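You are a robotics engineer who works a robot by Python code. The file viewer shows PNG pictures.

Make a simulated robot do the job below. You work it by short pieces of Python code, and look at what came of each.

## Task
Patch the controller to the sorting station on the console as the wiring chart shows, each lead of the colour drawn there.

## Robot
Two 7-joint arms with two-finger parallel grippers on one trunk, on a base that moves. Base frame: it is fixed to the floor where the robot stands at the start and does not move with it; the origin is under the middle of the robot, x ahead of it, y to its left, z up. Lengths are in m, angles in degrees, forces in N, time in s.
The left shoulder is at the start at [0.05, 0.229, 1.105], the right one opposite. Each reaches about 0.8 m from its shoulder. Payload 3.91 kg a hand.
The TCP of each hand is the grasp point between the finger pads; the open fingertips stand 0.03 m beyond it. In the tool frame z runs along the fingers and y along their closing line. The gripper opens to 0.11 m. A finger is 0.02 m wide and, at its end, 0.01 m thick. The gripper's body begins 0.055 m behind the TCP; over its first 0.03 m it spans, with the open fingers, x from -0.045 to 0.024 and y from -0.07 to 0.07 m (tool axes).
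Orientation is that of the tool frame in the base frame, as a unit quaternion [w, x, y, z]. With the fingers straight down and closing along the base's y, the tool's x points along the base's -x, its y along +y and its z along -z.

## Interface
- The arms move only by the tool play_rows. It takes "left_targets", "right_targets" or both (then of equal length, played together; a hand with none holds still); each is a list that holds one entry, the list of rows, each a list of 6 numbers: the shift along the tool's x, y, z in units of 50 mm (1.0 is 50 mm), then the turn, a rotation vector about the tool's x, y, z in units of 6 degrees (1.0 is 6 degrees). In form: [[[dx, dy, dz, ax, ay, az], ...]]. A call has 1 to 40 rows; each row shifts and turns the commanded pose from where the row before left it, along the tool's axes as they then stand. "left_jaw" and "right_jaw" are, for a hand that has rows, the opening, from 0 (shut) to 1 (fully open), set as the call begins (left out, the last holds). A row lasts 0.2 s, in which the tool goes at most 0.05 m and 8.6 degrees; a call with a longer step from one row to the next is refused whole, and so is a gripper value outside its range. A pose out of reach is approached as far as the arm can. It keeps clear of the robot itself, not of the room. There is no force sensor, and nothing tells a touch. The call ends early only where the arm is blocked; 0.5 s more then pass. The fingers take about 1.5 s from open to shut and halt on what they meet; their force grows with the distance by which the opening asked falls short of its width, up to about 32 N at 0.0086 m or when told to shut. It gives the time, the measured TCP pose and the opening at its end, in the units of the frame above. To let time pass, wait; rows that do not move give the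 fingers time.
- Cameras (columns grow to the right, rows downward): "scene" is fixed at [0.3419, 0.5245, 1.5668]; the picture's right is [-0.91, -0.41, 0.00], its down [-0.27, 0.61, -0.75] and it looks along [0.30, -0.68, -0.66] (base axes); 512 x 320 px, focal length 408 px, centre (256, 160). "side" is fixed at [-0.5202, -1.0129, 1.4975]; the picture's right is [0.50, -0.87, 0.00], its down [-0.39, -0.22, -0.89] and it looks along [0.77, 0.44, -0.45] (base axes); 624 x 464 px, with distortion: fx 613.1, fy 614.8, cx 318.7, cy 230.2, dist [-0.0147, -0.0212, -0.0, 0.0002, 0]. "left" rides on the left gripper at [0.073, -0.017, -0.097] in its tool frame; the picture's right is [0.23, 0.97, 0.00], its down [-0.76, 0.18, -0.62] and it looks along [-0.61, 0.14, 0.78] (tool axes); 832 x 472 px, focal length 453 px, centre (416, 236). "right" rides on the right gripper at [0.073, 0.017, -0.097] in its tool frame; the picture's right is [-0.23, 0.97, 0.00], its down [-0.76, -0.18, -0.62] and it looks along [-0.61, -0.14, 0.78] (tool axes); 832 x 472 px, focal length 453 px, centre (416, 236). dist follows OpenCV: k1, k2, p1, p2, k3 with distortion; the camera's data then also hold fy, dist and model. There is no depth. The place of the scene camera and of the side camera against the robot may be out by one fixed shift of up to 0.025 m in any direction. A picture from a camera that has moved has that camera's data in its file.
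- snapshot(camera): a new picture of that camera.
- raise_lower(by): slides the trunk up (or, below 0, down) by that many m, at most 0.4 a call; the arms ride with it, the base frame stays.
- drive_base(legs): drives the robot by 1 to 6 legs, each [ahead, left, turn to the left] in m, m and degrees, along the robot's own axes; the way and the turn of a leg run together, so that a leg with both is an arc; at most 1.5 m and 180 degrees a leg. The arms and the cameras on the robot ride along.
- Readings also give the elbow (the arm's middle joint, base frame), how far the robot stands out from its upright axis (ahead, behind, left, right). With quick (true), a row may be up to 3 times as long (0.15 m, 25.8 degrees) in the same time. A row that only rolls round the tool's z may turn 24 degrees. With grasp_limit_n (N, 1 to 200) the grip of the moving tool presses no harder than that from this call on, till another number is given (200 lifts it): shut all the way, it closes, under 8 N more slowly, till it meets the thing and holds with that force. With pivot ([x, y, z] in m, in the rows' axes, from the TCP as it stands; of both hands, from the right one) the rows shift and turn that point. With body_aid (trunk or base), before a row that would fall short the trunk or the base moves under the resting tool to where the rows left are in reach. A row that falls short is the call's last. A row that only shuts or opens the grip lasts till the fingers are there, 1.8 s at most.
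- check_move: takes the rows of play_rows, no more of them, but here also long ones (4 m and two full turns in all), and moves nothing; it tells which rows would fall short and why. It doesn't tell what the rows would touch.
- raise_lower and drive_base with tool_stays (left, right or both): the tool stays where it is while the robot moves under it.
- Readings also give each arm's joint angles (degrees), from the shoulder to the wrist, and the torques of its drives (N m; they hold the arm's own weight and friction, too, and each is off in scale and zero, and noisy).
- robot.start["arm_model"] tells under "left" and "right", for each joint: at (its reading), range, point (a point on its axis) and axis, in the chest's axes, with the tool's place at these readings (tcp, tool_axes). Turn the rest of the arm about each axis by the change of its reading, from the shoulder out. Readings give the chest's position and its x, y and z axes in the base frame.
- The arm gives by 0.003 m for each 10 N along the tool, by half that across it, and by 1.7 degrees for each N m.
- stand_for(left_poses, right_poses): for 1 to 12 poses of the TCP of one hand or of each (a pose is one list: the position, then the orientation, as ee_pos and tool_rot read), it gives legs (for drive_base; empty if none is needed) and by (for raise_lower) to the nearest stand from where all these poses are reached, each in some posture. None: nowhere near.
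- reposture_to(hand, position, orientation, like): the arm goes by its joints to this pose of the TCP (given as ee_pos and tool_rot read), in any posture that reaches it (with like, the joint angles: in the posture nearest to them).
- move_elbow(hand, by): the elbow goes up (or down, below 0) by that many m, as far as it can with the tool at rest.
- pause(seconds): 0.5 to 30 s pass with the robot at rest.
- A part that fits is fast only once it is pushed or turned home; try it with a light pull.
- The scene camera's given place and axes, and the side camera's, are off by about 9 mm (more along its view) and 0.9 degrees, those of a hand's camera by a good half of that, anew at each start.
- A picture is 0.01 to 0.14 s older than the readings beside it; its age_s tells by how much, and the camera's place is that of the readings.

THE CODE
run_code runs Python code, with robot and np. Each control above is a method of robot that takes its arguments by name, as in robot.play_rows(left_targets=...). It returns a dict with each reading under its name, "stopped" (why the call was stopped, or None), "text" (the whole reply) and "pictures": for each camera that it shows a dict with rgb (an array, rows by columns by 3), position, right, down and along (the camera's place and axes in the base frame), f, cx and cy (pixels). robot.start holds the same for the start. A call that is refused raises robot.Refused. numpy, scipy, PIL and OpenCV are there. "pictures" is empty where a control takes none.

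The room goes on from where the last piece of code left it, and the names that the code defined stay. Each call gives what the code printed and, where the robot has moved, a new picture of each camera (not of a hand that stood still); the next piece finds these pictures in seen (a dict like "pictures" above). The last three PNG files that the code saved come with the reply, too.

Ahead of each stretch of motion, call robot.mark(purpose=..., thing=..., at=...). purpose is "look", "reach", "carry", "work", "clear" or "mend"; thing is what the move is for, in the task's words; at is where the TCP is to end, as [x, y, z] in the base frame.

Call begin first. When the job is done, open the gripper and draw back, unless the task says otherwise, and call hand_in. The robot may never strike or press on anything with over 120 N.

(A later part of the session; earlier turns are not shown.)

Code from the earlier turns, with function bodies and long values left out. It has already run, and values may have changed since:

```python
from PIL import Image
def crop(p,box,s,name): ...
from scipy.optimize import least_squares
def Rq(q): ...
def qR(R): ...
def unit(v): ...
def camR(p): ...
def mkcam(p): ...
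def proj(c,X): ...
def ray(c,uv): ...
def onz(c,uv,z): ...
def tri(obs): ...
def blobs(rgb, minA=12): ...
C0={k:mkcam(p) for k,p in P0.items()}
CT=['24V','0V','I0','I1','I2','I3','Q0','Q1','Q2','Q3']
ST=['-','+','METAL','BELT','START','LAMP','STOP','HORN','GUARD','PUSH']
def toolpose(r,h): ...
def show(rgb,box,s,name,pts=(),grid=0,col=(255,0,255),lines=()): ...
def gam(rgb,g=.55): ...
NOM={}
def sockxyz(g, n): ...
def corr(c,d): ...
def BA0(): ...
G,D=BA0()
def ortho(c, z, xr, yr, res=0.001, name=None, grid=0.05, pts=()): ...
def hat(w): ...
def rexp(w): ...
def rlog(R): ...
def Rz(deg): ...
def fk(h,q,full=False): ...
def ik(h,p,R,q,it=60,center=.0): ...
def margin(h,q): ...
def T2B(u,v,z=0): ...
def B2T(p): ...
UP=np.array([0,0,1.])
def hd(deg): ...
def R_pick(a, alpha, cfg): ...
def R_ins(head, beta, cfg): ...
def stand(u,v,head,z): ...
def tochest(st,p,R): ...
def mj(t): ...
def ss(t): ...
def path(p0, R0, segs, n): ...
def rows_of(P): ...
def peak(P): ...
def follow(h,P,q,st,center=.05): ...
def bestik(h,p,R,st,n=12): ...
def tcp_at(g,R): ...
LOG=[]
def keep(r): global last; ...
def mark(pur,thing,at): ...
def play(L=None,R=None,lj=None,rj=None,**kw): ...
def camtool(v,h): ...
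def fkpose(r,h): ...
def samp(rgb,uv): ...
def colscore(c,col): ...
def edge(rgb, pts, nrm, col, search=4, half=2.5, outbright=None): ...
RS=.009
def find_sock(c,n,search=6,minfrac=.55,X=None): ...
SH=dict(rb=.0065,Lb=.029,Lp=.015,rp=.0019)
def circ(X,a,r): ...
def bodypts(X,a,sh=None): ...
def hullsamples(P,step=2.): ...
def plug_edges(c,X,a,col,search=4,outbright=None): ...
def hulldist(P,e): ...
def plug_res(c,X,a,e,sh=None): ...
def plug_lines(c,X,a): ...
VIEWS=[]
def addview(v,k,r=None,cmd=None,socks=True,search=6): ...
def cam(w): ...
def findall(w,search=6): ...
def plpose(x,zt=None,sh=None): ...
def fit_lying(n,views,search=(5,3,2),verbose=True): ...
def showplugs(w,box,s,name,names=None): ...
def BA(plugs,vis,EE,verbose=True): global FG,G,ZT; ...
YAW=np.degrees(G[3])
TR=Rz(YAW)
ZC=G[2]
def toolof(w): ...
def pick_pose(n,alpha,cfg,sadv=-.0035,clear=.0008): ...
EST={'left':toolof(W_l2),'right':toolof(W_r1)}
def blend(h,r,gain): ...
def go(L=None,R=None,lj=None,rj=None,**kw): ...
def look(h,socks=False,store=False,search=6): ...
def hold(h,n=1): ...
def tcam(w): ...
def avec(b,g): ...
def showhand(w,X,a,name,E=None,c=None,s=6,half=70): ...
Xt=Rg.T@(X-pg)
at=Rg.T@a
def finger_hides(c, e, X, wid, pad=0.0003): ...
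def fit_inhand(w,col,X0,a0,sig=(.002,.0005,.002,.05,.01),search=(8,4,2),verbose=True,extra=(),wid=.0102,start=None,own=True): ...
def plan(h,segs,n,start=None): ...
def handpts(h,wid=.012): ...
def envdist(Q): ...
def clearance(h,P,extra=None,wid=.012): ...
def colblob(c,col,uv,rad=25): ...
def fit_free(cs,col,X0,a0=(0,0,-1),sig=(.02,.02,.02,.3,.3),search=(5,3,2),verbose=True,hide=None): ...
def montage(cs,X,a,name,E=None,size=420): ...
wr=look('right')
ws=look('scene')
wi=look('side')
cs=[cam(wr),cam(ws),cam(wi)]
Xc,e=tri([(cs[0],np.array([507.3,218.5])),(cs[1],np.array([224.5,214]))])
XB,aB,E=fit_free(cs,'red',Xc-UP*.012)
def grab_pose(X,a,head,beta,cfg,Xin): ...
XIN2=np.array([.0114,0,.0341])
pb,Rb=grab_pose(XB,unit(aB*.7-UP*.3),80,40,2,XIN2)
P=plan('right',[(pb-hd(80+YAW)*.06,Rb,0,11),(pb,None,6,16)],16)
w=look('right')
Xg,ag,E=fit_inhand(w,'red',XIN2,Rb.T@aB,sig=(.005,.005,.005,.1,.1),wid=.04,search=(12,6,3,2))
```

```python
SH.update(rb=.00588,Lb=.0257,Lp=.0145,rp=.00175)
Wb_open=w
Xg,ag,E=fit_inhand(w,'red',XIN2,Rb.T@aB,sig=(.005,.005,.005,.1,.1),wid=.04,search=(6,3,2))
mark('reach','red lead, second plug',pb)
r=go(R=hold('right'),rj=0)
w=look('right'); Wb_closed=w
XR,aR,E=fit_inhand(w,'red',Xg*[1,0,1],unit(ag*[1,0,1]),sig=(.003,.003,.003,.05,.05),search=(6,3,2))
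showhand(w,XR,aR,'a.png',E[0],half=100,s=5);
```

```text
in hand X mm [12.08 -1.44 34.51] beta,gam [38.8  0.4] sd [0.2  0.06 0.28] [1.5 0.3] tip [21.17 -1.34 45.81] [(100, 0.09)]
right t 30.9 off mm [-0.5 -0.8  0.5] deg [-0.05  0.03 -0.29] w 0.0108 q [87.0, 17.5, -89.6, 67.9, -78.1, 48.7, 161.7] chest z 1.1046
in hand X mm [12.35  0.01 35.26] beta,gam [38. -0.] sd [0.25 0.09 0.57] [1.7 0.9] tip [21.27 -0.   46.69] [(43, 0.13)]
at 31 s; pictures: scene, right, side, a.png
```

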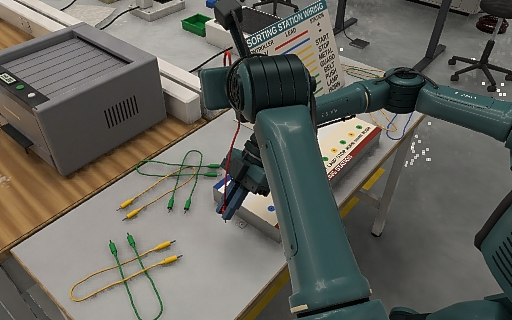

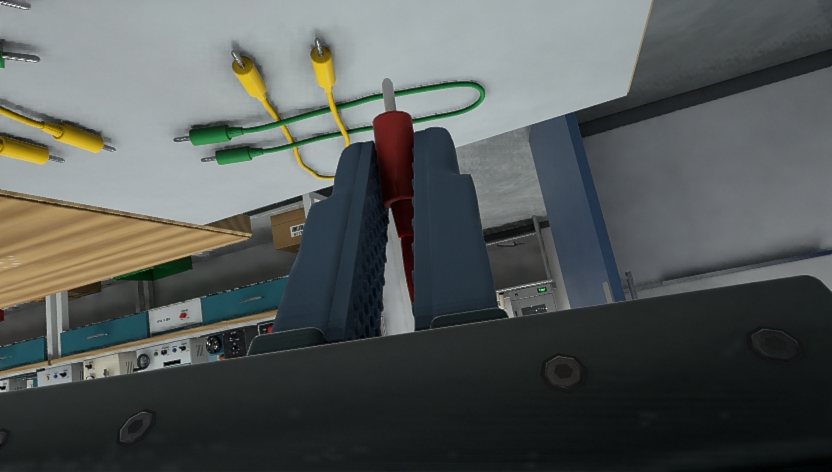

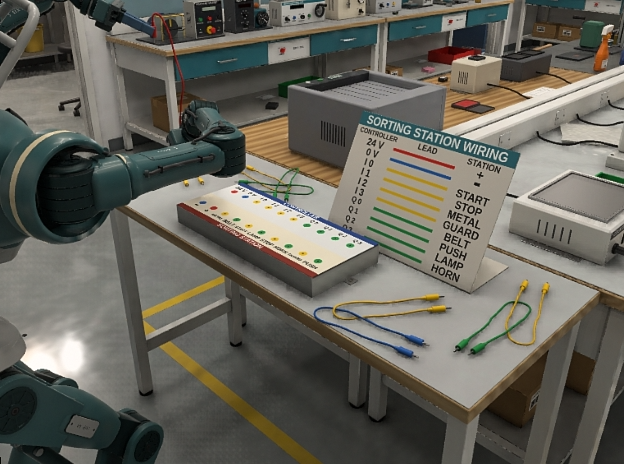

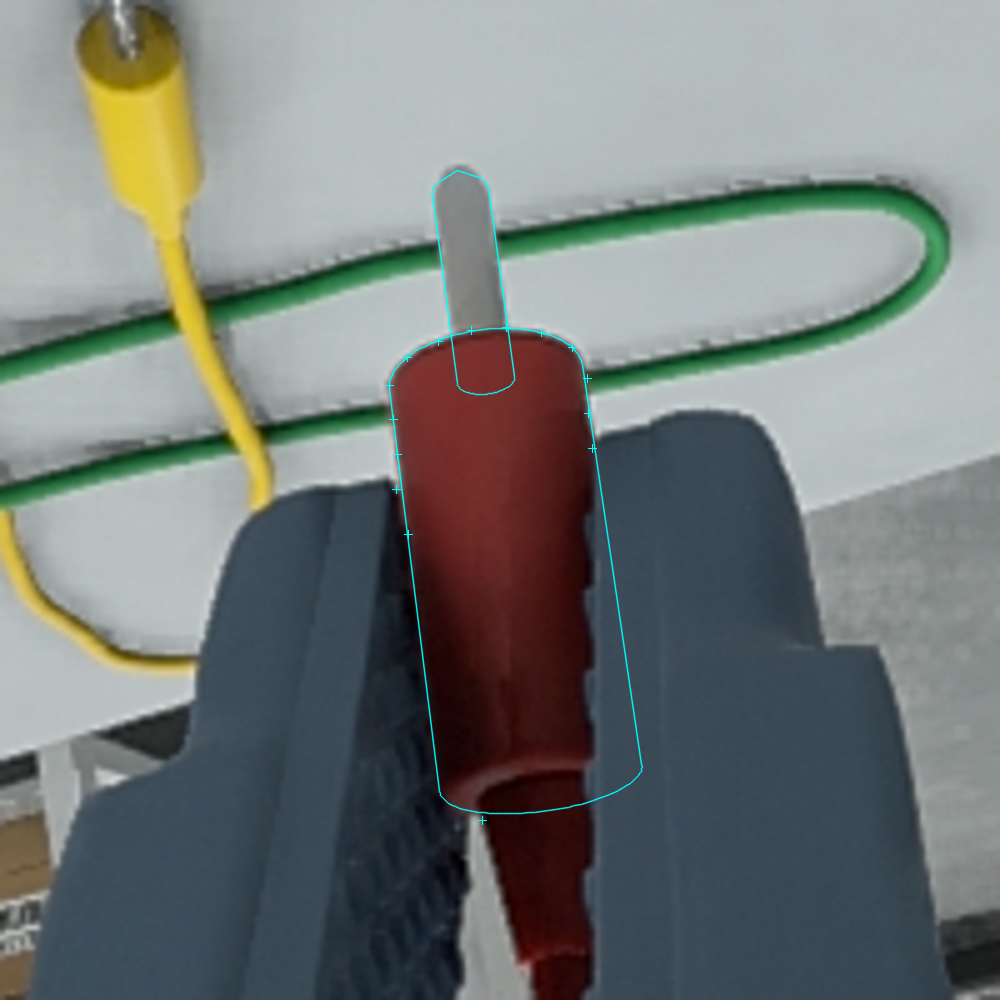

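```python
INH={'right':(np.array([.0122,0,.0350]),avec(np.radians(40),0)),'left':(np.array([-.0115,0,.0355]),at)}
def ins_pose(h,sock,head,gap,cfg=None):
    X,a=INH[h]; b=np.degrees(np.arctan2(a[0],a[2])); R=R_ins(head,abs(b),1 if b<0 else 2)
    w=np.cross(R@a,-UP); R=rexp(w)@R
    T=sockxyz(G,sock) if isinstance(sock,str) else np.asarray(sock)
    return T+UP*gap-R@X,R
def simcam(h,p,R): return corr(dict(C0[h],t=p+R@NOM[h][0],R=R@NOM[h][1]),D[h])
for u,v,z in[(-.03,.33,.97),(-.05,.32,.95),(-.06,.30,.93),(-.03,.3,.97)]:
    p,R=ins_pose('left',T2B(u,v,z),-35,0); c=simcam('left',p,R)
    print(u,v,z,[(n,proj(c,sockxyz(G,n)).round().tolist()) for n in('24V','0V','I0','-','+')],np.degrees(np.arccos(-unit(sockxyz(G,'24V')-c['t'])[2])).round())
for u,v,z in[(0,.02,.92),(-.03,.05,.92)]:
    p,R=ins_pose('right',T2B(u,v,z),80,0); c=simcam('right',p,R)
    print(u,v,z,[(n,proj(c,sockxyz(G,n)).round().tolist()) for n in('24V','0V','I0','-','+','METAL')])
```

```text
-0.03 0.33 0.97 [('24V', [473.0, 119.0]), ('0V', [523.0, 102.0]), ('I0', [569.0, 86.0]), ('-', [548.0, 236.0]), ('+', [599.0, 212.0])] 42.0
-0.05 0.32 0.95 [('24V', [455.0, 83.0]), ('0V', [509.0, 66.0]), ('I0', [557.0, 52.0]), ('-', [533.0, 203.0]), ('+', [587.0, 179.0])] 45.0
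-0.06 0.3 0.93 [('24V', [430.0, 57.0]), ('0V', [489.0, 41.0]), ('I0', [541.0, 26.0]), ('-', [512.0, 185.0]), ('+', [572.0, 160.0])] 46.0
-0.03 0.3 0.97 [('24V', [438.0, 131.0]), ('0V', [491.0, 113.0]), ('I0', [540.0, 96.0]), ('-', [513.0, 254.0]), ('+', [567.0, 228.0])] 39.0
0 0.02 0.92 [('24V', [413.0, 152.0]), ('0V', [390.0, 129.0]), ('I0', [359.0, 99.0]), ('-', [549.0, 115.0]), ('+', [545.0, 84.0]), ('METAL', [538.0, 40.0])]
-0.03 0.05 0.92 [('24V', [360.0, 149.0]), ('0V', [327.0, 124.0]), ('I0', [281.0, 90.0]), ('-', [499.0, 109.0]), ('+', [485.0, 74.0]), ('METAL', [467.0, 25.0])]
at 31 s; pictures: none, as the robot has not moved
```

```python
pk,Rk=ins_pose('right','24V',78,SH['Lp']+.004); pa,Ra=ins_pose('left',T2B(-.05,.32,.95),-35,0)
n=14
PR=plan('right',[(pk+UP*.018,Rk,1,11),(pk,None,7,13)],n); PLf=plan('left',[(pa,Ra,0,13)],n)
print(len(PR),len(PLf),clearance('right',PR,INH['right'][0]+INH['right'][1]*SH['Lp']),clearance('left',PLf))
print(robot.check_move(right_targets=[rows_of(PR)],left_targets=[rows_of(PLf)])['text'])
mark('carry','red lead to 24 V',pk)
r=go(L=PLf,R=PR)
wr=look('right',socks=True); wl=look('left',socks=True)
X=EST['right'][0]+EST['right'][1]@INH['right'][0]; a=EST['right'][1]@INH['right'][1]
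montage([cam(wr),cam(wl)],X,a,'a.png',size=700);
```

```text
15 15 {('pin', 'console'): (4.0, 13)} {}
every row is in reach
left t 34.1 off mm [ 0.3 -0.4 -1.2] deg [-0.27 -0.19  0.22] w 0.0102 q [90.9, 44.5, -99.2, 102.3, -110.0, 20.4, 21.1] chest z 1.1104
right t 34.1 off mm [ 1.3  1.  -1.1] deg [-0.27 -0.16 -0.12] w 0.0107 q [81.8, 29.9, -86.7, 64.1, -73.8, 51.8, 143.6] chest z 1.1104
right {'24V': (np.float64(9.0), np.float64(0.94), [5.0, -0.2])}
left {'24V': (np.float64(8.6), np.float64(0.81), [0.5, 1.5]), '0V': (np.float64(8.6), np.float64(1.0), [0.4, 1.7]), 'I0': (np.float64(8.5), np.float64(1.0), [0.3, 1.5]), 'I1': (np.float64(8.5), np.float64(1.0), [0.4, 1.6]), '-': (np.float64(8.8), np.float64(1.0), [0.6, 1.8]), '+': (np.float64(8.7), np.float64(1.0), [0.6, 1.8]), 'METAL': (np.float64(8.6), np.float64(1.0), [0.6, 1.8]), 'BELT': (np.float64(8.8), np.float64(1.0), [0.7, 1.8]), 'START': (np.float64(8.5), np.float64(1.0), [0.8, 1.7]), 'LAMP': (np.float64(8.7), np.float64(1.0), [0.7, 1.8]), 'STOP': (np.float64(8.5), np.float64(1.0), [0.7, 1.7]), 'HORN': (np.float64(8.6), np.float64(0.81), [0.7, 1.8])}
at 34 s; pictures: scene, right, left, side, a.png
```

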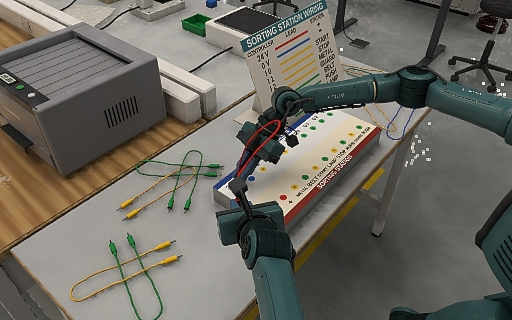

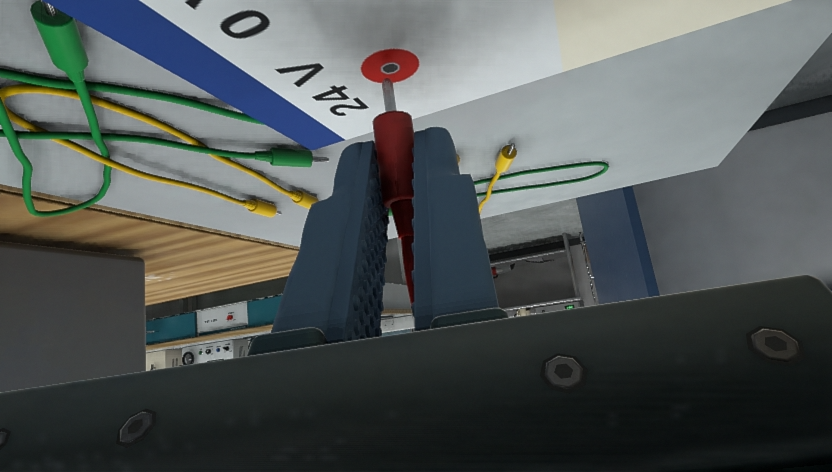

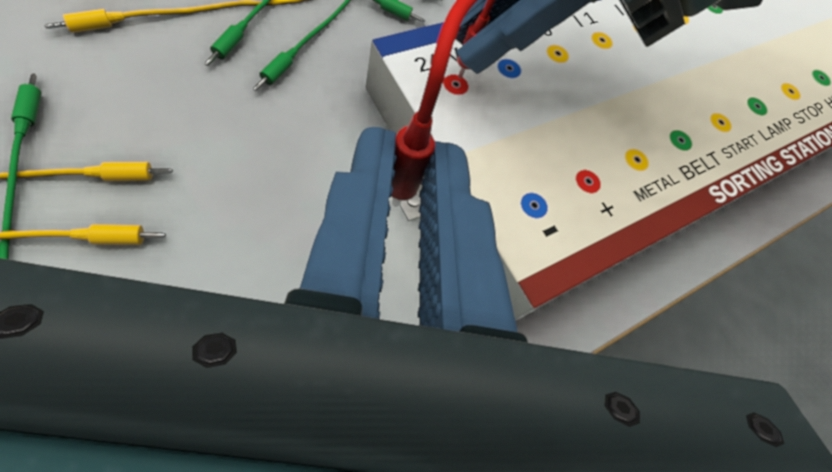

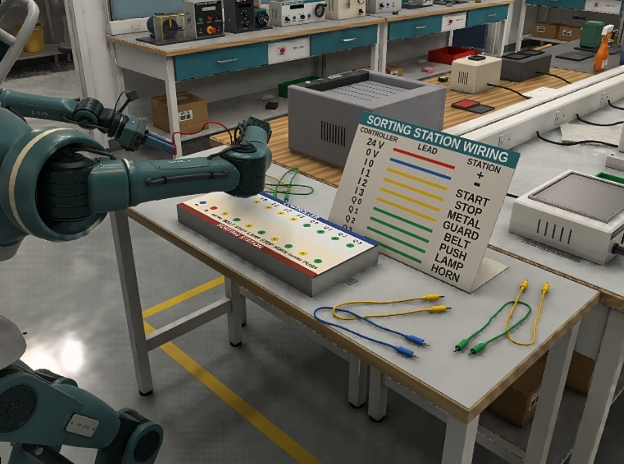

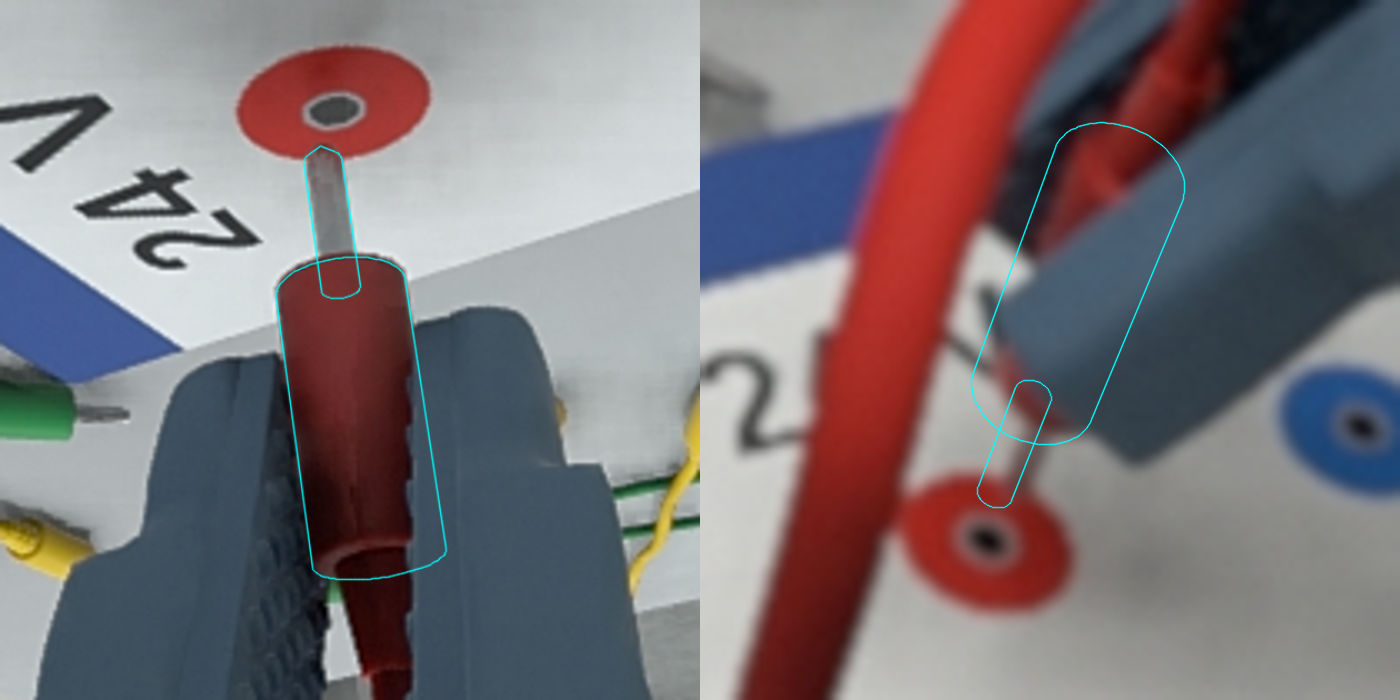

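```python
show(seen['scene']['rgb'],(200,80,340,240),6,'a.png');show(seen['side']['rgb'],(110,90,290,210),6,'b.png')
show(wl['c']['rgb'],(430,30,500,110),12,'c.png',grid=10);
```

```text
at 34 s; pictures: a.png, b.png, c.png
```

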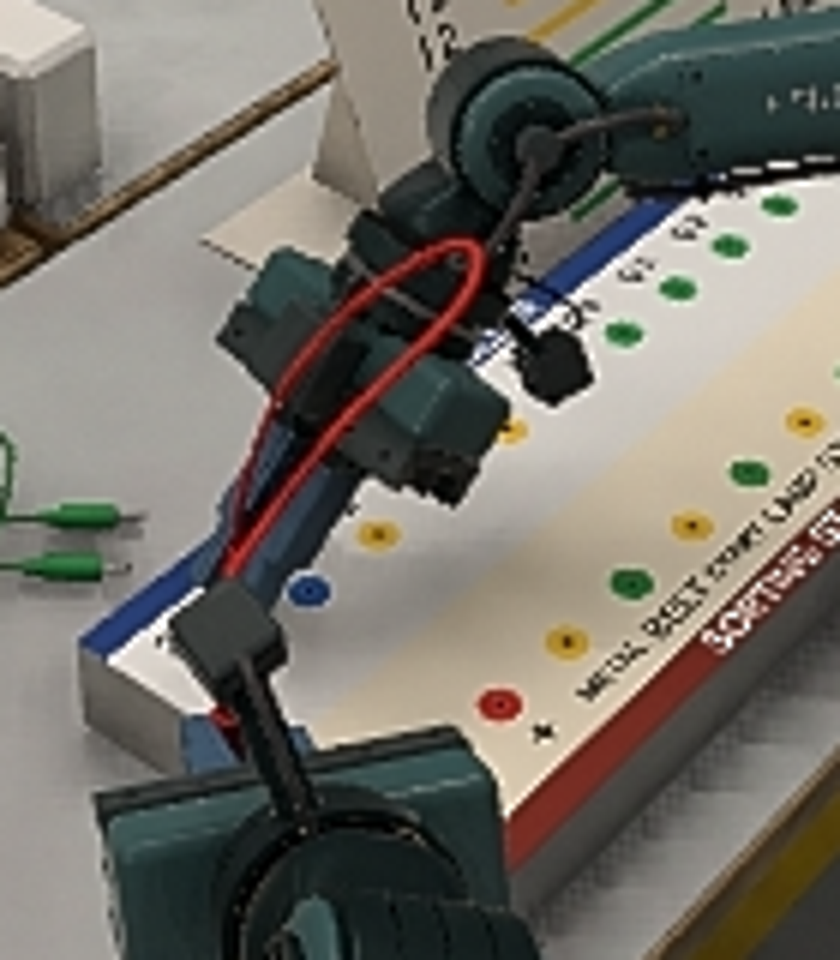

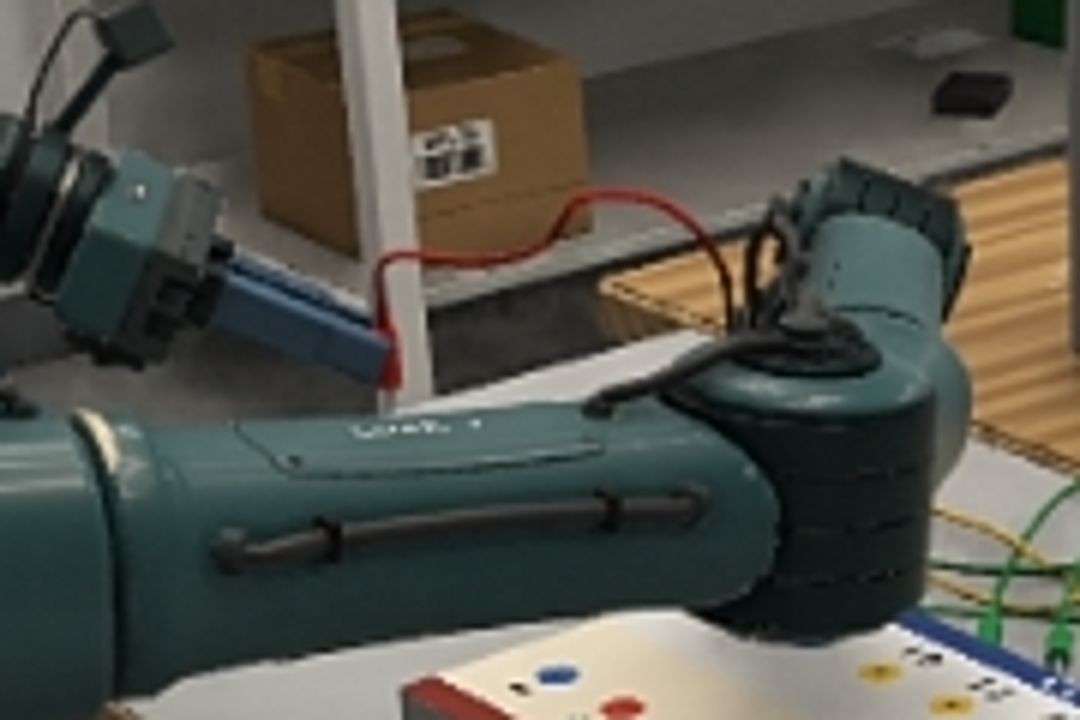

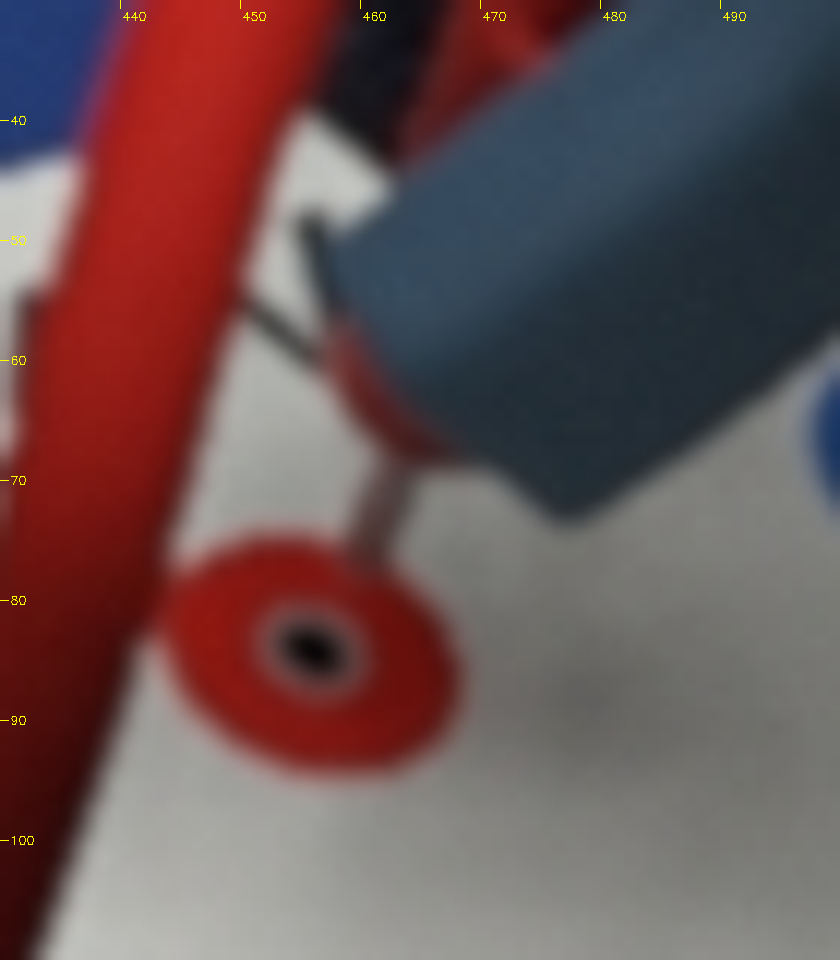

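```python
def pin_ridge(c,X,a,s0=.004,s1=.012,search=5,nseg=2):
    # centre of the grey pin across its length, in a few stretches
    out=[]; wpx=SH['rp']*c['f']/np.linalg.norm(X-c['t']); H,W=c['rgb'].shape[:2]
    for k in range(nseg):
        sv=np.linspace(s0+(s1-s0)*k/nseg,s0+(s1-s0)*(k+1)/nseg,6); P=proj(c,X+sv[:,None]*a)
        if not((P>8).all() and (P[:,0]<W-8).all() and (P[:,1]<H-8).all()): continue
        t=unit(P[-1]-P[0]); nn=np.array([t[1],-t[0]]); m=wpx+2.; ts=np.arange(-search-m,search+m+.01,.25)
        pr=samp(c['rgb'],P[:,None]+ts[None,:,None]*nn).mean(0); km=int(round(m/.25)); best=None
        for j in range(km,len(ts)-km):
            l,r_=pr[j-km],pr[j+km]; bg=l+(r_-l)*np.linspace(0,1,2*km+1)[:,None]; dv=np.linalg.norm(pr[j-km:j+km+1]-bg,axis=1)
            core=np.abs(ts[j-km:j+km+1]-ts[j])<=wpx*.8+.2; sc=dv[core].mean()-.7*np.linalg.norm(l-r_)
            if best is None or sc>best[0]:
                q=np.clip(dv/np.median(dv[core]),0,1); best=(sc,(q*ts[j-km:j+km+1]).sum()/q.sum(),q.sum()*.25/2)
        if best[0]>18 and abs(best[2]-wpx)<.35*wpx+.6: out.append((P.mean(0)+best[1]*nn,round(best[0]),round(best[2]/wpx,2)))
    return out
def line_res(c,X,a,pts):
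    if len(pts)==0: return np.zeros(0)
    P=proj(c,np.array([X,X+a*.014])); t=unit(P[1]-P[0]); return (np.array(pts)-P[0])@np.array([t[1],-t[0]])
def intool(c,p,R): return dict(c,t=R.T@(c['t']-p),R=R.T@c['R'])
def measure(h,col,sock,others=(),own=None,sig=(.0015,.0004,.0015,.04,.01),name='a.png',search=(5,2.5,2),pinseg=(.004,.012),manual={},wid=.0105,prev=None,use_own_pin=True):
    ws=[own or look(h,socks=True,search=8)]+[o if isinstance(o,dict) else look(o,socks=True) for o in others]; m=len(ws)
    X0,a0=prev or INH[h]; y0=np.r_[X0,np.arctan2(a0[0],a0[2]),np.arcsin(a0[1])]; x=np.r_[y0,np.zeros(6*m)]; sig=np.array(sig)
    def state(x):
        cs=[];tp=None
        for i,w in enumerate(ws):
            c1=corr(w['c'],x[5+6*i:11+6*i]); cs.append(corr(c1,D[w['k']]))
            if i==0: R=c1['R']@NOM[h][1].T; tp=(c1['t']-R@NOM[h][0],R)
        return cs,tp,tp[0]+tp[1]@x[:3],tp[1]@avec(*x[3:5])
    E=[np.zeros((0,2))]*m; PN=[[]]*m
    def f(x):
        cs,tp,X,a=state(x); r=[(x[:5]-y0)/sig]; rb=[np.zeros(0)]
        for i,w in enumerate(ws):
            r.append(x[5+6*i:11+6*i]/([.0012]*3+[.004]*3 if w['k'] in NOM else [.0003]*3+[.0002]*3))
            for n,s in w['socks'].items(): r.append((proj(cs[i],sockxyz(G,n))-s[0])/(.2 if s[2]>.8 else .5))
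            rb.append(plug_res(cs[i],X,a,E[i])/.8); rb.append(line_res(cs[i],X,a,[q[0] for q in PN[i]])/.25)
            if w['k'] in manual: r.append(line_res(cs[i],X,a,manual[w['k']])/.3)
        rb=np.concatenate(rb); return np.concatenate(r+[np.sign(rb)*np.sqrt(np.log1p(rb*rb))])
    xs=[.001]*3+[.03]*2+([.001]*3+[.004]*3)*m
    x=least_squares(f,x,x_scale=xs).x
    for s in search:
        cs,tp,X,a=state(x); E=[];PN=[]
        for i,c in enumerate(cs):
            e=plug_edges(c,X,a,col,search=s) if i==0 else np.zeros((0,2))
            if len(e): e=e[~finger_hides(intool(c,*tp),e,x[:3]-avec(*x[3:5])*.01,wid)]
            E.append(e); PN.append(pin_ridge(c,X,a,*pinseg,search=s) if (i>0 or (x[3]>0 and use_own_pin)) else [])
        o=least_squares(f,x,x_scale=xs); x=o.x
    cs,tp,X,a=state(x); cov=np.linalg.inv(o.jac.T@o.jac); S_=sockxyz(G,sock)
    tipf=lambda x:(lambda s:s[2]+s[3]*SH['Lp'])(state(x))
    Jt=np.array([(tipf(x+np.eye(len(x))[i]*1e-5)-tipf(x))/1e-5 for i in range(len(x))]).T; sd=np.sqrt(np.diag(TR.T@Jt@cov@Jt.T@TR))
    tip=tipf(x)
    print(h,sock,'tip-socket (u,v,z) mm',(TR.T@(tip-S_)*1e3).round(2),'sd',(sd*1e3).round(2),'tilt(T) deg',np.degrees(TR.T@a)[:2].round(1),'face gap',round((X[2]-ZC)*1e3,2))
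    print('   in hand',(x[:3]*1e3).round(2),np.degrees(x[3:5]).round(1),'tool off',((tp[0]-EST[h][0])*1e3).round(1),'edges',len(E[0]),'pins',[[(q[1],q[2],round(float(line_res(cs[i],X,a,[q[0]])[0]),2)) for q in PN[i]] for i in range(m)])
    if name: montage(cs,X,a,name,size=560)
    return dict(X=X,a=a,tip=tip,tp=tp,inh=(x[:3].copy(),avec(*x[3:5])),ws=ws,cs=cs,sd=sd)
_findall=findall
def findall(w,search=6):
    c=cam(w); w['socks']={}
    for n in CT+ST:
        if n in DONE: continue
        s=find_sock(c,n,search)
        if s: w['socks'][n]=s
    print('  ',w['k'],'sees',list(w['socks']),'mean shift px',np.mean([s[0]-proj(c,sockxyz(G,n)) for n,s in w['socks'].items()],0).round(1) if w['socks'] else '')
DONE=set()
M=measure('right','red','24V',[wl],own=wr)
M0=measure('right','red','24V',[],own=wr,name=None)
```

```text
right 24V tip-socket (u,v,z) mm [ 0.98 -1.96  4.55] sd [0.11 0.25 0.32] tilt(T) deg [0.1 1.3] face gap 19.04
   in hand [12.86  0.2  34.07] [38.6  0.3] tool off [ 0.5 -1.8  0.6] edges 47 pins [[(167, np.float64(0.94), -0.04), (154, np.float64(0.95), -0.05)], [(73, np.float64(1.02), 0.14), (76, np.float64(0.95), -0.06)]]
right 24V tip-socket (u,v,z) mm [ 1.6  -0.34  3.48] sd [0.47 1.27 0.78] tilt(T) deg [0.1 1.2] face gap 17.98
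   in hand [12.58  0.1  34.78] [38.7  0.3] tool off [ 1.2 -0.9 -0.1] edges 42 pins [[(168, np.float64(0.95), -0.03), (154, np.float64(0.96), -0.06)]]
at 34 s; pictures: a.png
```

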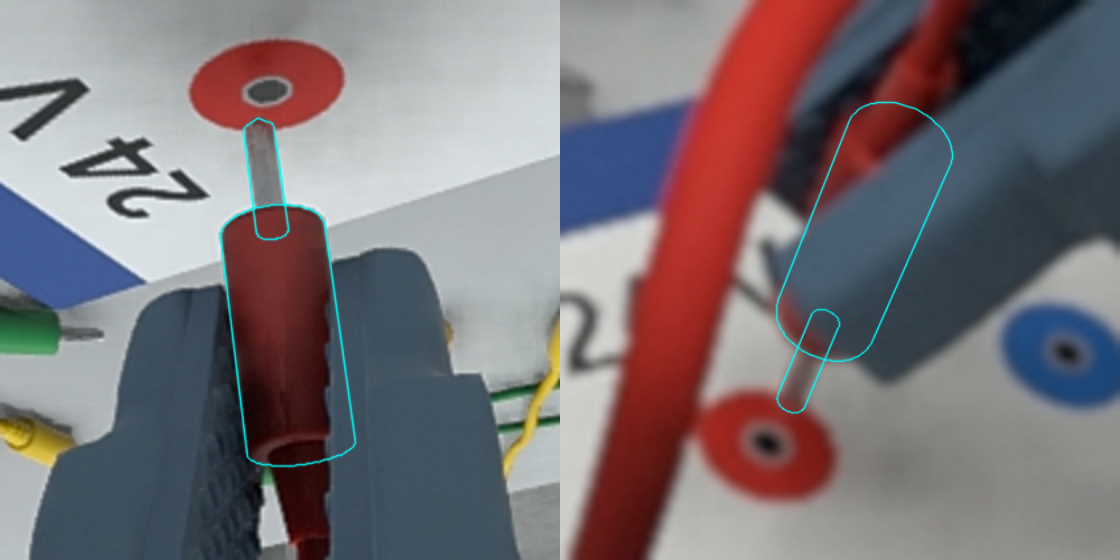

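```python
def adopt(h,M):
    EST[h]=M['tp']; INH[h]=M['inh']
def tip_to(h,sock,gap,level=False):
    p,R=EST[h]; X,a=INH[h]
    if level: R=rexp(np.cross(R@a,-UP)*level)@R
    return sockxyz(G,sock)+UP*gap-R@(X+a*SH['Lp']),R
adopt('right',M); VIEWS+= [wl,wr]
p1,R1=tip_to('right','24V',.0012)
P=plan('right',[(p1,R1,0,2)],3)
mark('carry','red lead to 24 V',p1)
r=go(R=P)
M=measure('right','red','24V',['left'],sig=(.0007,.0003,.0007,.03,.01),pinseg=(.003,.009))
```

```text
right t 35.0 off mm [-1.4  1.6 -1. ] deg [-0.15 -0.05  0.02] w 0.0107 q [81.5, 29.5, -86.8, 64.0, -74.0, 51.4, 143.8] chest z 1.1104
   right sees ['24V'] mean shift px [-1.4 -0.9]
   left sees ['24V', '0V', 'I0', 'I1', '-', '+', 'METAL', 'BELT', 'START', 'LAMP', 'STOP', 'HORN'] mean shift px [0.4 1.9]
right 24V tip-socket (u,v,z) mm [-0.2   0.62  1.31] sd [0.14 0.32 0.26] tilt(T) deg [0.1 1.6] face gap 15.81
   in hand [12.78  0.17 34.24] [38.4  0.3] tool off [-0.1  0.4  0.2] edges 45 pins [[(182, np.float64(0.95), -0.01), (178, np.float64(0.93), -0.01)], [(31, np.float64(1.16), -0.05), (25, np.float64(1.29), 1.34)]]
at 35 s; pictures: scene, right, side, a.png
```

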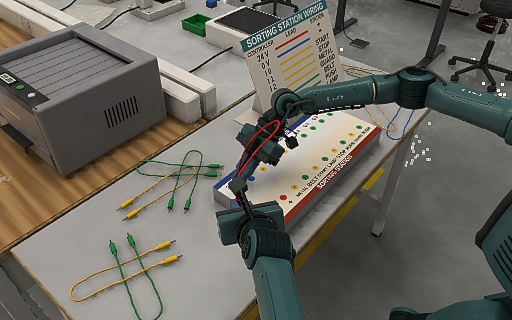

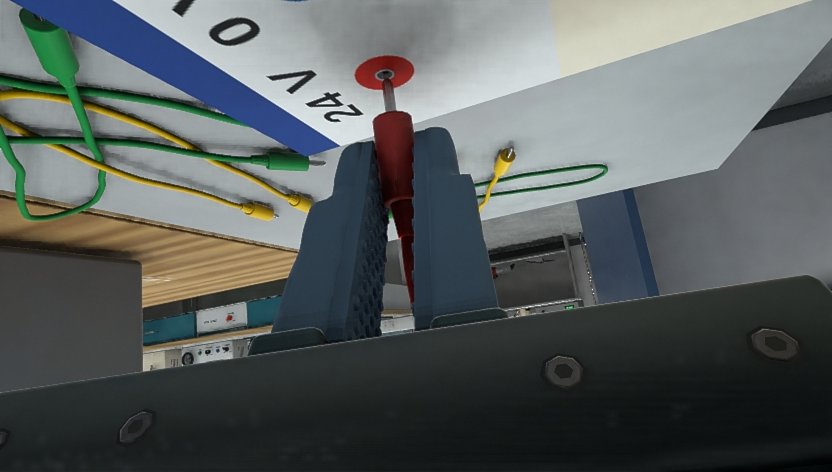

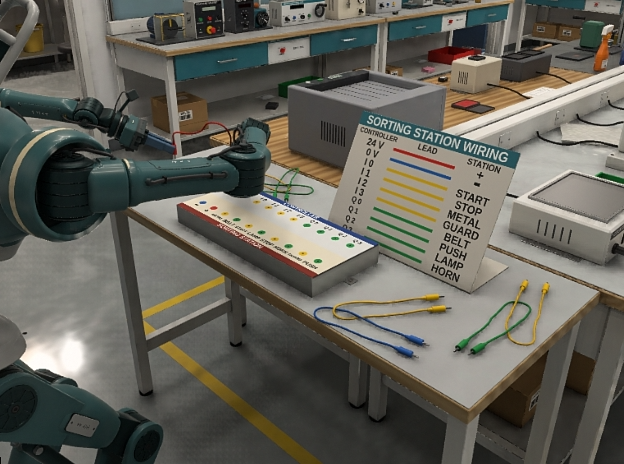

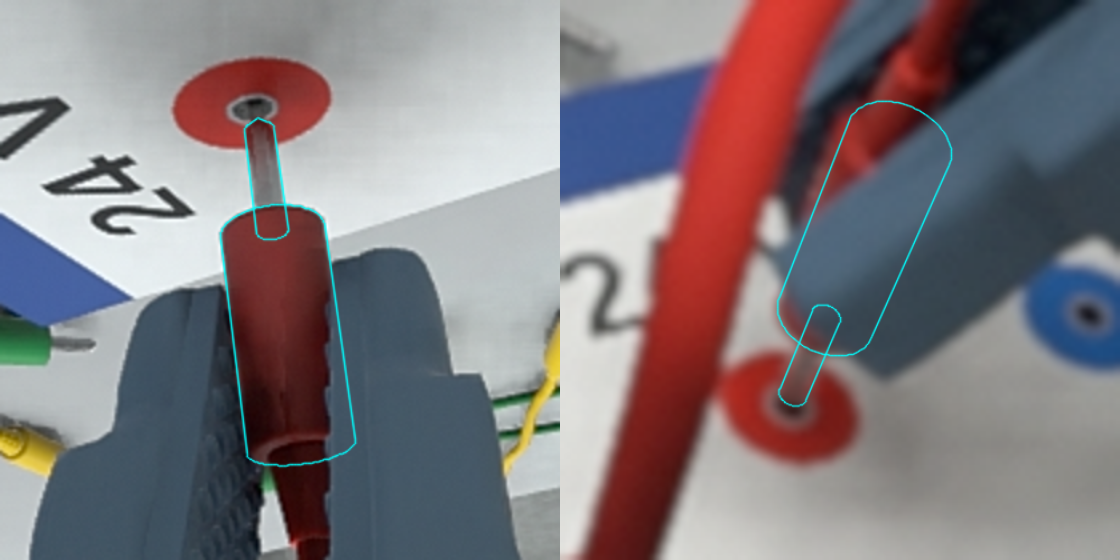

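```python
adopt('right',M)
p1,R1=tip_to('right','24V',0.); p2=p1-UP*(SH['Lp']+.0025)
P=plan('right',[(p1,R1,0,1.5),(p2,None,0.5,6)],7)
mark('work','red plug into 24 V',p2)
tq0=np.array(last['right_joint torques'])
r=go(R=P)
def force(h,r,tq0):
    J=fk(h,np.radians(r[h+'_joint angles']),True)[2]; dt=np.array(r[h+'_joint torques'])-tq0
    return (np.array(r['chest axes']).T@np.linalg.lstsq(J[:3].T,dt,rcond=None)[0]).round(1)
print('force',force('right',r,tq0))
M2=measure('right','red','24V',[],sig=(.001,.0003,.001,.03,.01),use_own_pin=False)
```

```text
right t 36.4 off mm [ 0.  -0.1  6.4] deg [ 0.22 -0.36 -0.18] w 0.0107 q [80.2, 29.4, -86.7, 63.4, -74.0, 50.2, 142.6] chest z 1.1085
!! far off right
force [  2.4   1.6 -10.2]
   right sees ['0V'] mean shift px [-1.4 -3.9]
right 24V tip-socket (u,v,z) mm [ 0.35  0.75 -9.95] sd [0.61 1.07 0.82] tilt(T) deg [0.4 2.1] face gap 4.54
   in hand [12.78  0.18 34.23] [38.2  0.4] tool off [0.2 0.4 0.6] edges 33 pins [[]]
at 36 s; pictures: scene, right, side, a.png
```

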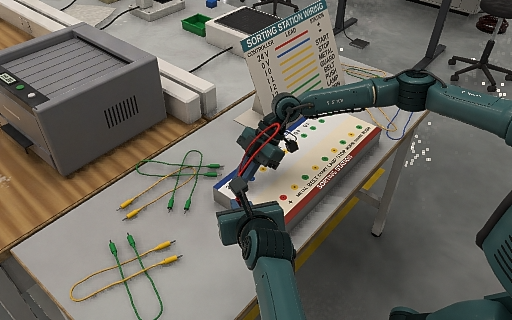

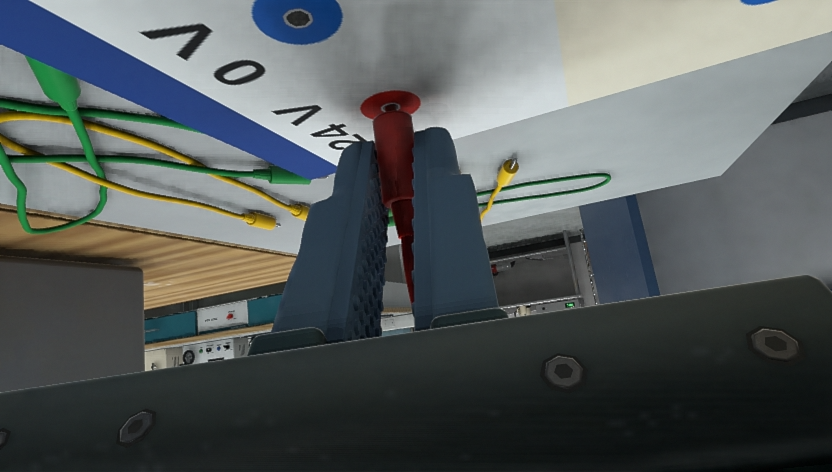

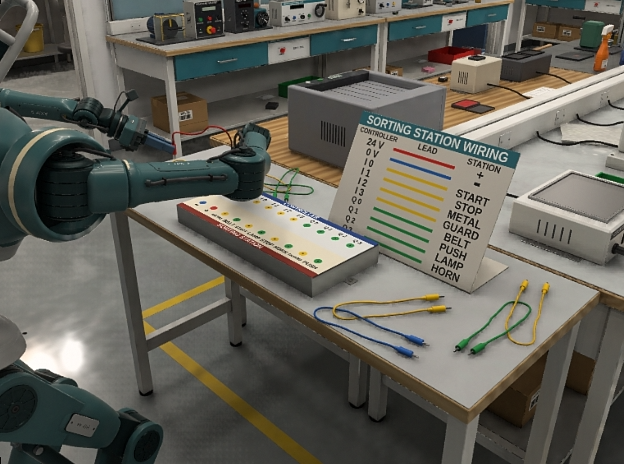

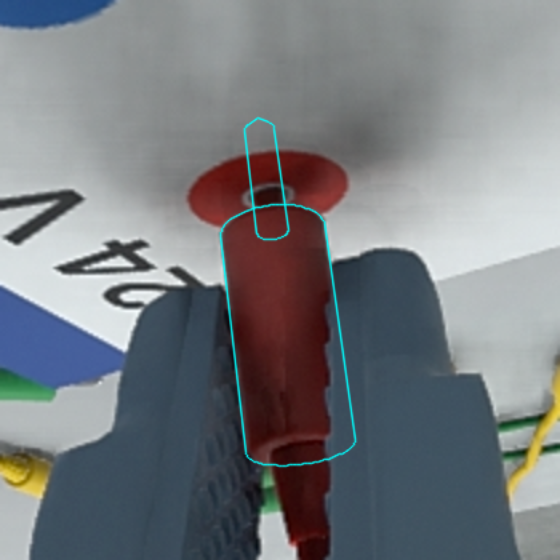

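```python
EST['right']=P[-1]; p2,R2=P[-1]
def go(L=None,R=None,lj=None,rj=None,contact=False,**kw):
    r=play(L,R,lj,rj,**kw)
    for h,P in(('left',L),('right',R)):
        if P is not None:
            EST[h]=P[-1]; d=max(np.linalg.norm(p-P[0][0])+.2*np.linalg.norm(rlog(Rr@P[0][1].T)) for p,Rr in P)
            if contact and not r['stopped']: continue
            if r['stopped'] or np.linalg.norm(toolpose(r,h)[0]-P[-1][0])>.006: print('!! far off',h); blend(h,r,1.)
            elif d>.05: blend(h,r,.3)
    return r
P=plan('right',[(p2-UP*.005,None,0,3)],4)
mark('work','red plug into 24 V',P[-1][0])
r=go(R=P,contact=True); print('force',force('right',r,tq0),r['right_ee_pos'],LOG[-2]['right_ee_pos'])
def lookm(h,socks=True):
    # a look with the measured pose (for a hand in contact)
    e=EST[h]; w0=look(h); p1,R1=w0['cam_tool']; p2,R2=toolpose(last,h); p=(p1+p2)/2; R=rexp(rlog(R2@R1.T)/2)@R1
    w0['c']=dict(w0['c'],t=p+R@NOM[h][0],R=R@NOM[h][1])
    if socks: findall(w0,8)
    return w0
M2=measure('right','red','24V',[],own=lookm('right'),sig=(.001,.0003,.001,.03,.01),use_own_pin=False)
```

```text
right t 37.3 off mm [-1.6  0.6  7.4] deg [ 0.19 -0.51 -0.24] w 0.0107 q [79.7, 29.3, -86.8, 63.2, -74.1, 49.8, 142.4] chest z 1.1084
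force [  3.1   3.  -11.5] [0.6406, -0.1052, 0.8845] [0.6422, -0.1059, 0.8885]
   right sees ['0V'] mean shift px [ 4.2 -2.4]
right 24V tip-socket (u,v,z) mm [  0.15  -0.11 -16.  ] sd [0.65 1.19 0.84] tilt(T) deg [0.5 1.1] face gap -1.5
   in hand [14.3   0.27 34.99] [39.2  0.2] tool off [0.1 0.4 7.5] edges 34 pins [[]]
at 37 s; pictures: scene, right, side, a.png
```

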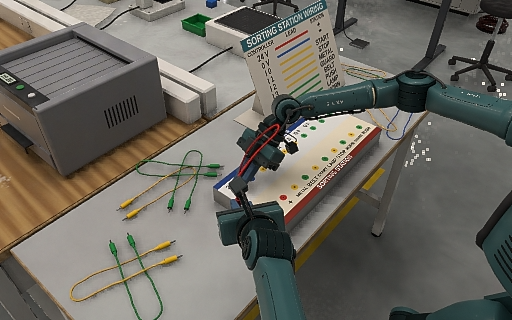

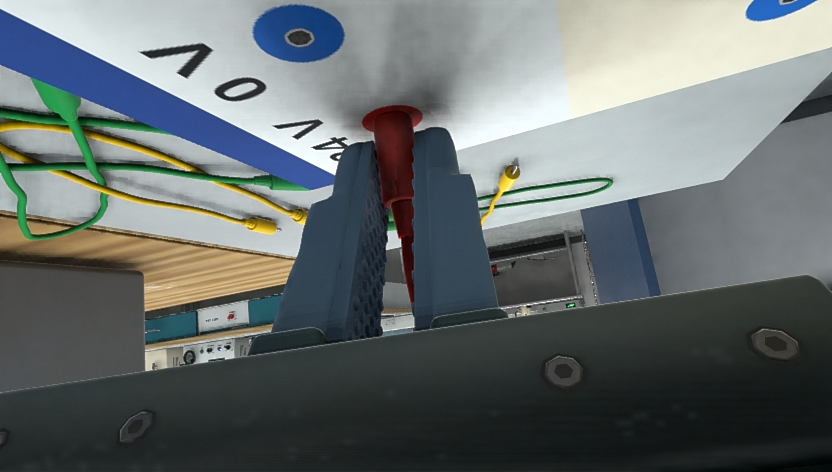

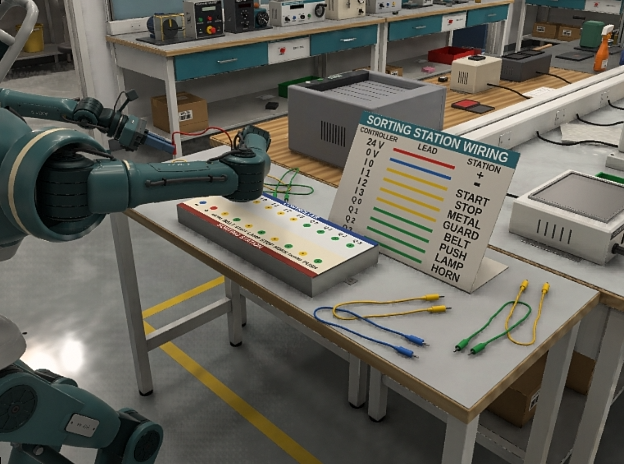

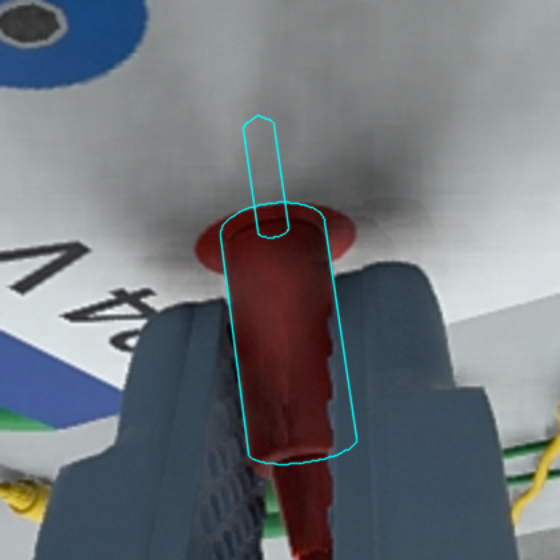

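```python
def gapcheck(h,sock,w=None,name='a.png',others=()):
    # camera pose from the sockets in sight (the rim of this one too), plug as last measured in the hand
    w=w or lookm(h); c=cam(w); s=find_sock(c,sock,6,minfrac=.3)
    so=dict(w['socks']); 
    if s: so[sock]=s
    def st(d): return corr(corr(w['c'],d),D[h])
    def tp(d):
        c1=corr(w['c'],d); R=c1['R']@NOM[h][1].T; return c1['t']-R@NOM[h][0],R
    X,a=INH[h]; S_=sockxyz(G,sock)
    def f(d):
        p,R=tp(d); F=p+R@X
        return np.concatenate([d/([.001]*3+[.003]*3),(F-S_)[:2]/.0003]+[(proj(st(d),sockxyz(G,n))-q[0])/(.25 if q[2]>.8 else .5) for n,q in so.items()])
    o=least_squares(f,np.zeros(6),x_scale=.001); p,R=tp(o.x); F=p+R@X; c=st(o.x)
    print(h,sock,'gap mm',round((F[2]-ZC)*1e3,2),'lateral',((F-S_)[:2]*1e3).round(2),'by',list(so),'cost',round(o.cost,1))
    uv=proj(c,S_); L=[proj(c,np.vstack([q,q[:1]])) for q in(circ(S_,UP,RS),circ(S_,UP,SH['rb']))]
    b=(uv[0]-45,uv[1]-30,uv[0]+45,uv[1]+60); g=gam(c['rgb'],.6)
    im=np.hstack([show(g,b,7,None),show(g,b,7,None,lines=L+plug_lines(c,F,R@a)[:1],col=(0,255,255))])
    if name: Image.fromarray(im).save(name)
    return F[2]-ZC,(p,R)
gapcheck('right','24V')
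print(LOG[-3]['right_joint torques'],LOG[-2]['right_joint torques'],LOG[-1]['right_joint torques'])
```

```text
right sees ['0V'] mean shift px [ 4.2 -2.4]
right 24V gap mm 0.26 lateral [ 0.07 -0.03] by ['0V'] cost 0.6
[16.49, 0.97, 5.64, 1.06, 0.26, -0.65, 0.04] [10.79, 0.45, 2.37, 0.4, -0.28, 0.04, -0.04] [10.2, -0.33, 2.14, 0.52, -0.3, 0.15, 0.01]
at 37 s; pictures: a.png
```

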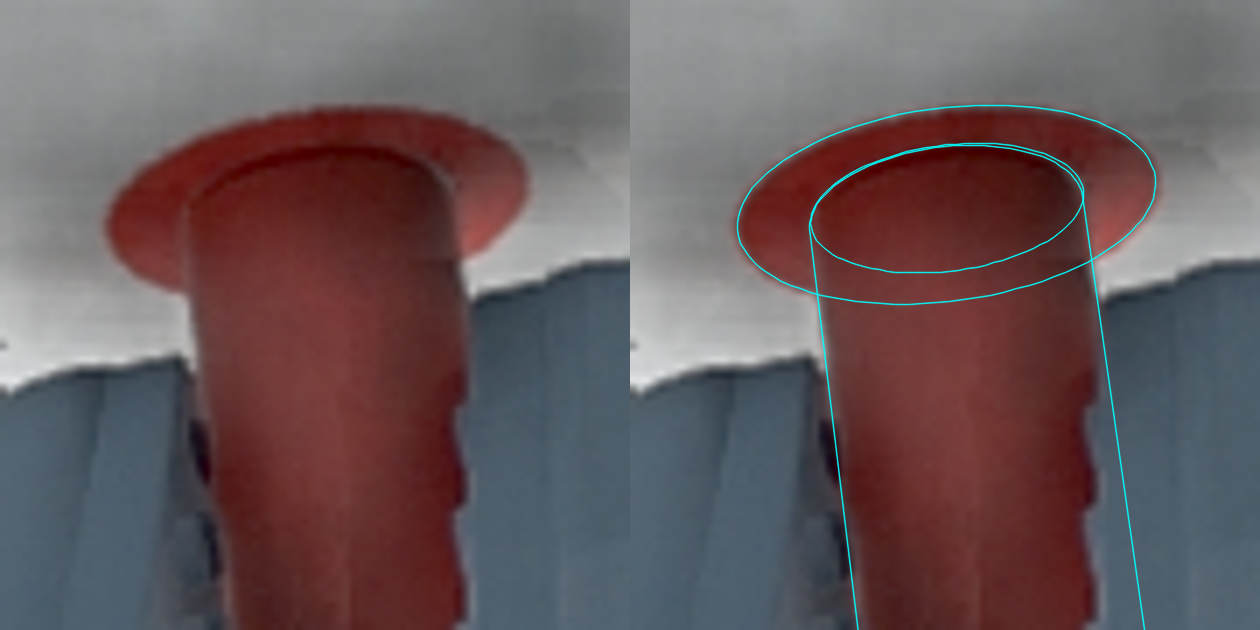

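```python
p3=EST['right'][0]; pn=p1-UP*SH['Lp']
P=plan('right',[(p3-UP*.002,None,0,2)],2); mark('work','red plug into 24 V',P[-1][0])
r=go(R=P,contact=True); print('force',force('right',r,tq0),r['right_ee_pos']); gapcheck('right','24V',name=None)
P=plan('right',[(pn+UP*.0015,None,0,3)],3); mark('work','light pull on the red plug in 24 V',P[-1][0])
r=go(R=P,contact=True); print('force',force('right',r,tq0),r['right_ee_pos']); gapcheck('right','24V');
```

```text
right t 37.9 off mm [-1.6  0.6  9.3] deg [ 0.34 -0.42 -0.08] w 0.0107 q [79.6, 29.3, -86.7, 63.1, -74.0, 49.7, 142.2] chest z 1.1085
force [  3.4   3.2 -15.2] [0.6406, -0.1052, 0.8844]
   right sees ['0V'] mean shift px [2.1 0.6]
right 24V gap mm 0.24 lateral [ 0.02 -0.01] by ['0V'] cost 0.1
right t 39.1 off mm [-1.2  0.9 -1.5] deg [-0.05  0.02 -0.06] w 0.0107 q [80.0, 29.2, -86.9, 63.2, -74.2, 50.4, 142.7] chest z 1.1083
force [1.6 0.8 3.4] [0.641, -0.1049, 0.8846]
   right sees ['0V'] mean shift px [ 0.9 -1.4]
right 24V gap mm 0.35 lateral [ 0.02 -0.03] by ['0V'] cost 0.1
at 39 s; pictures: scene, side, a.png
```

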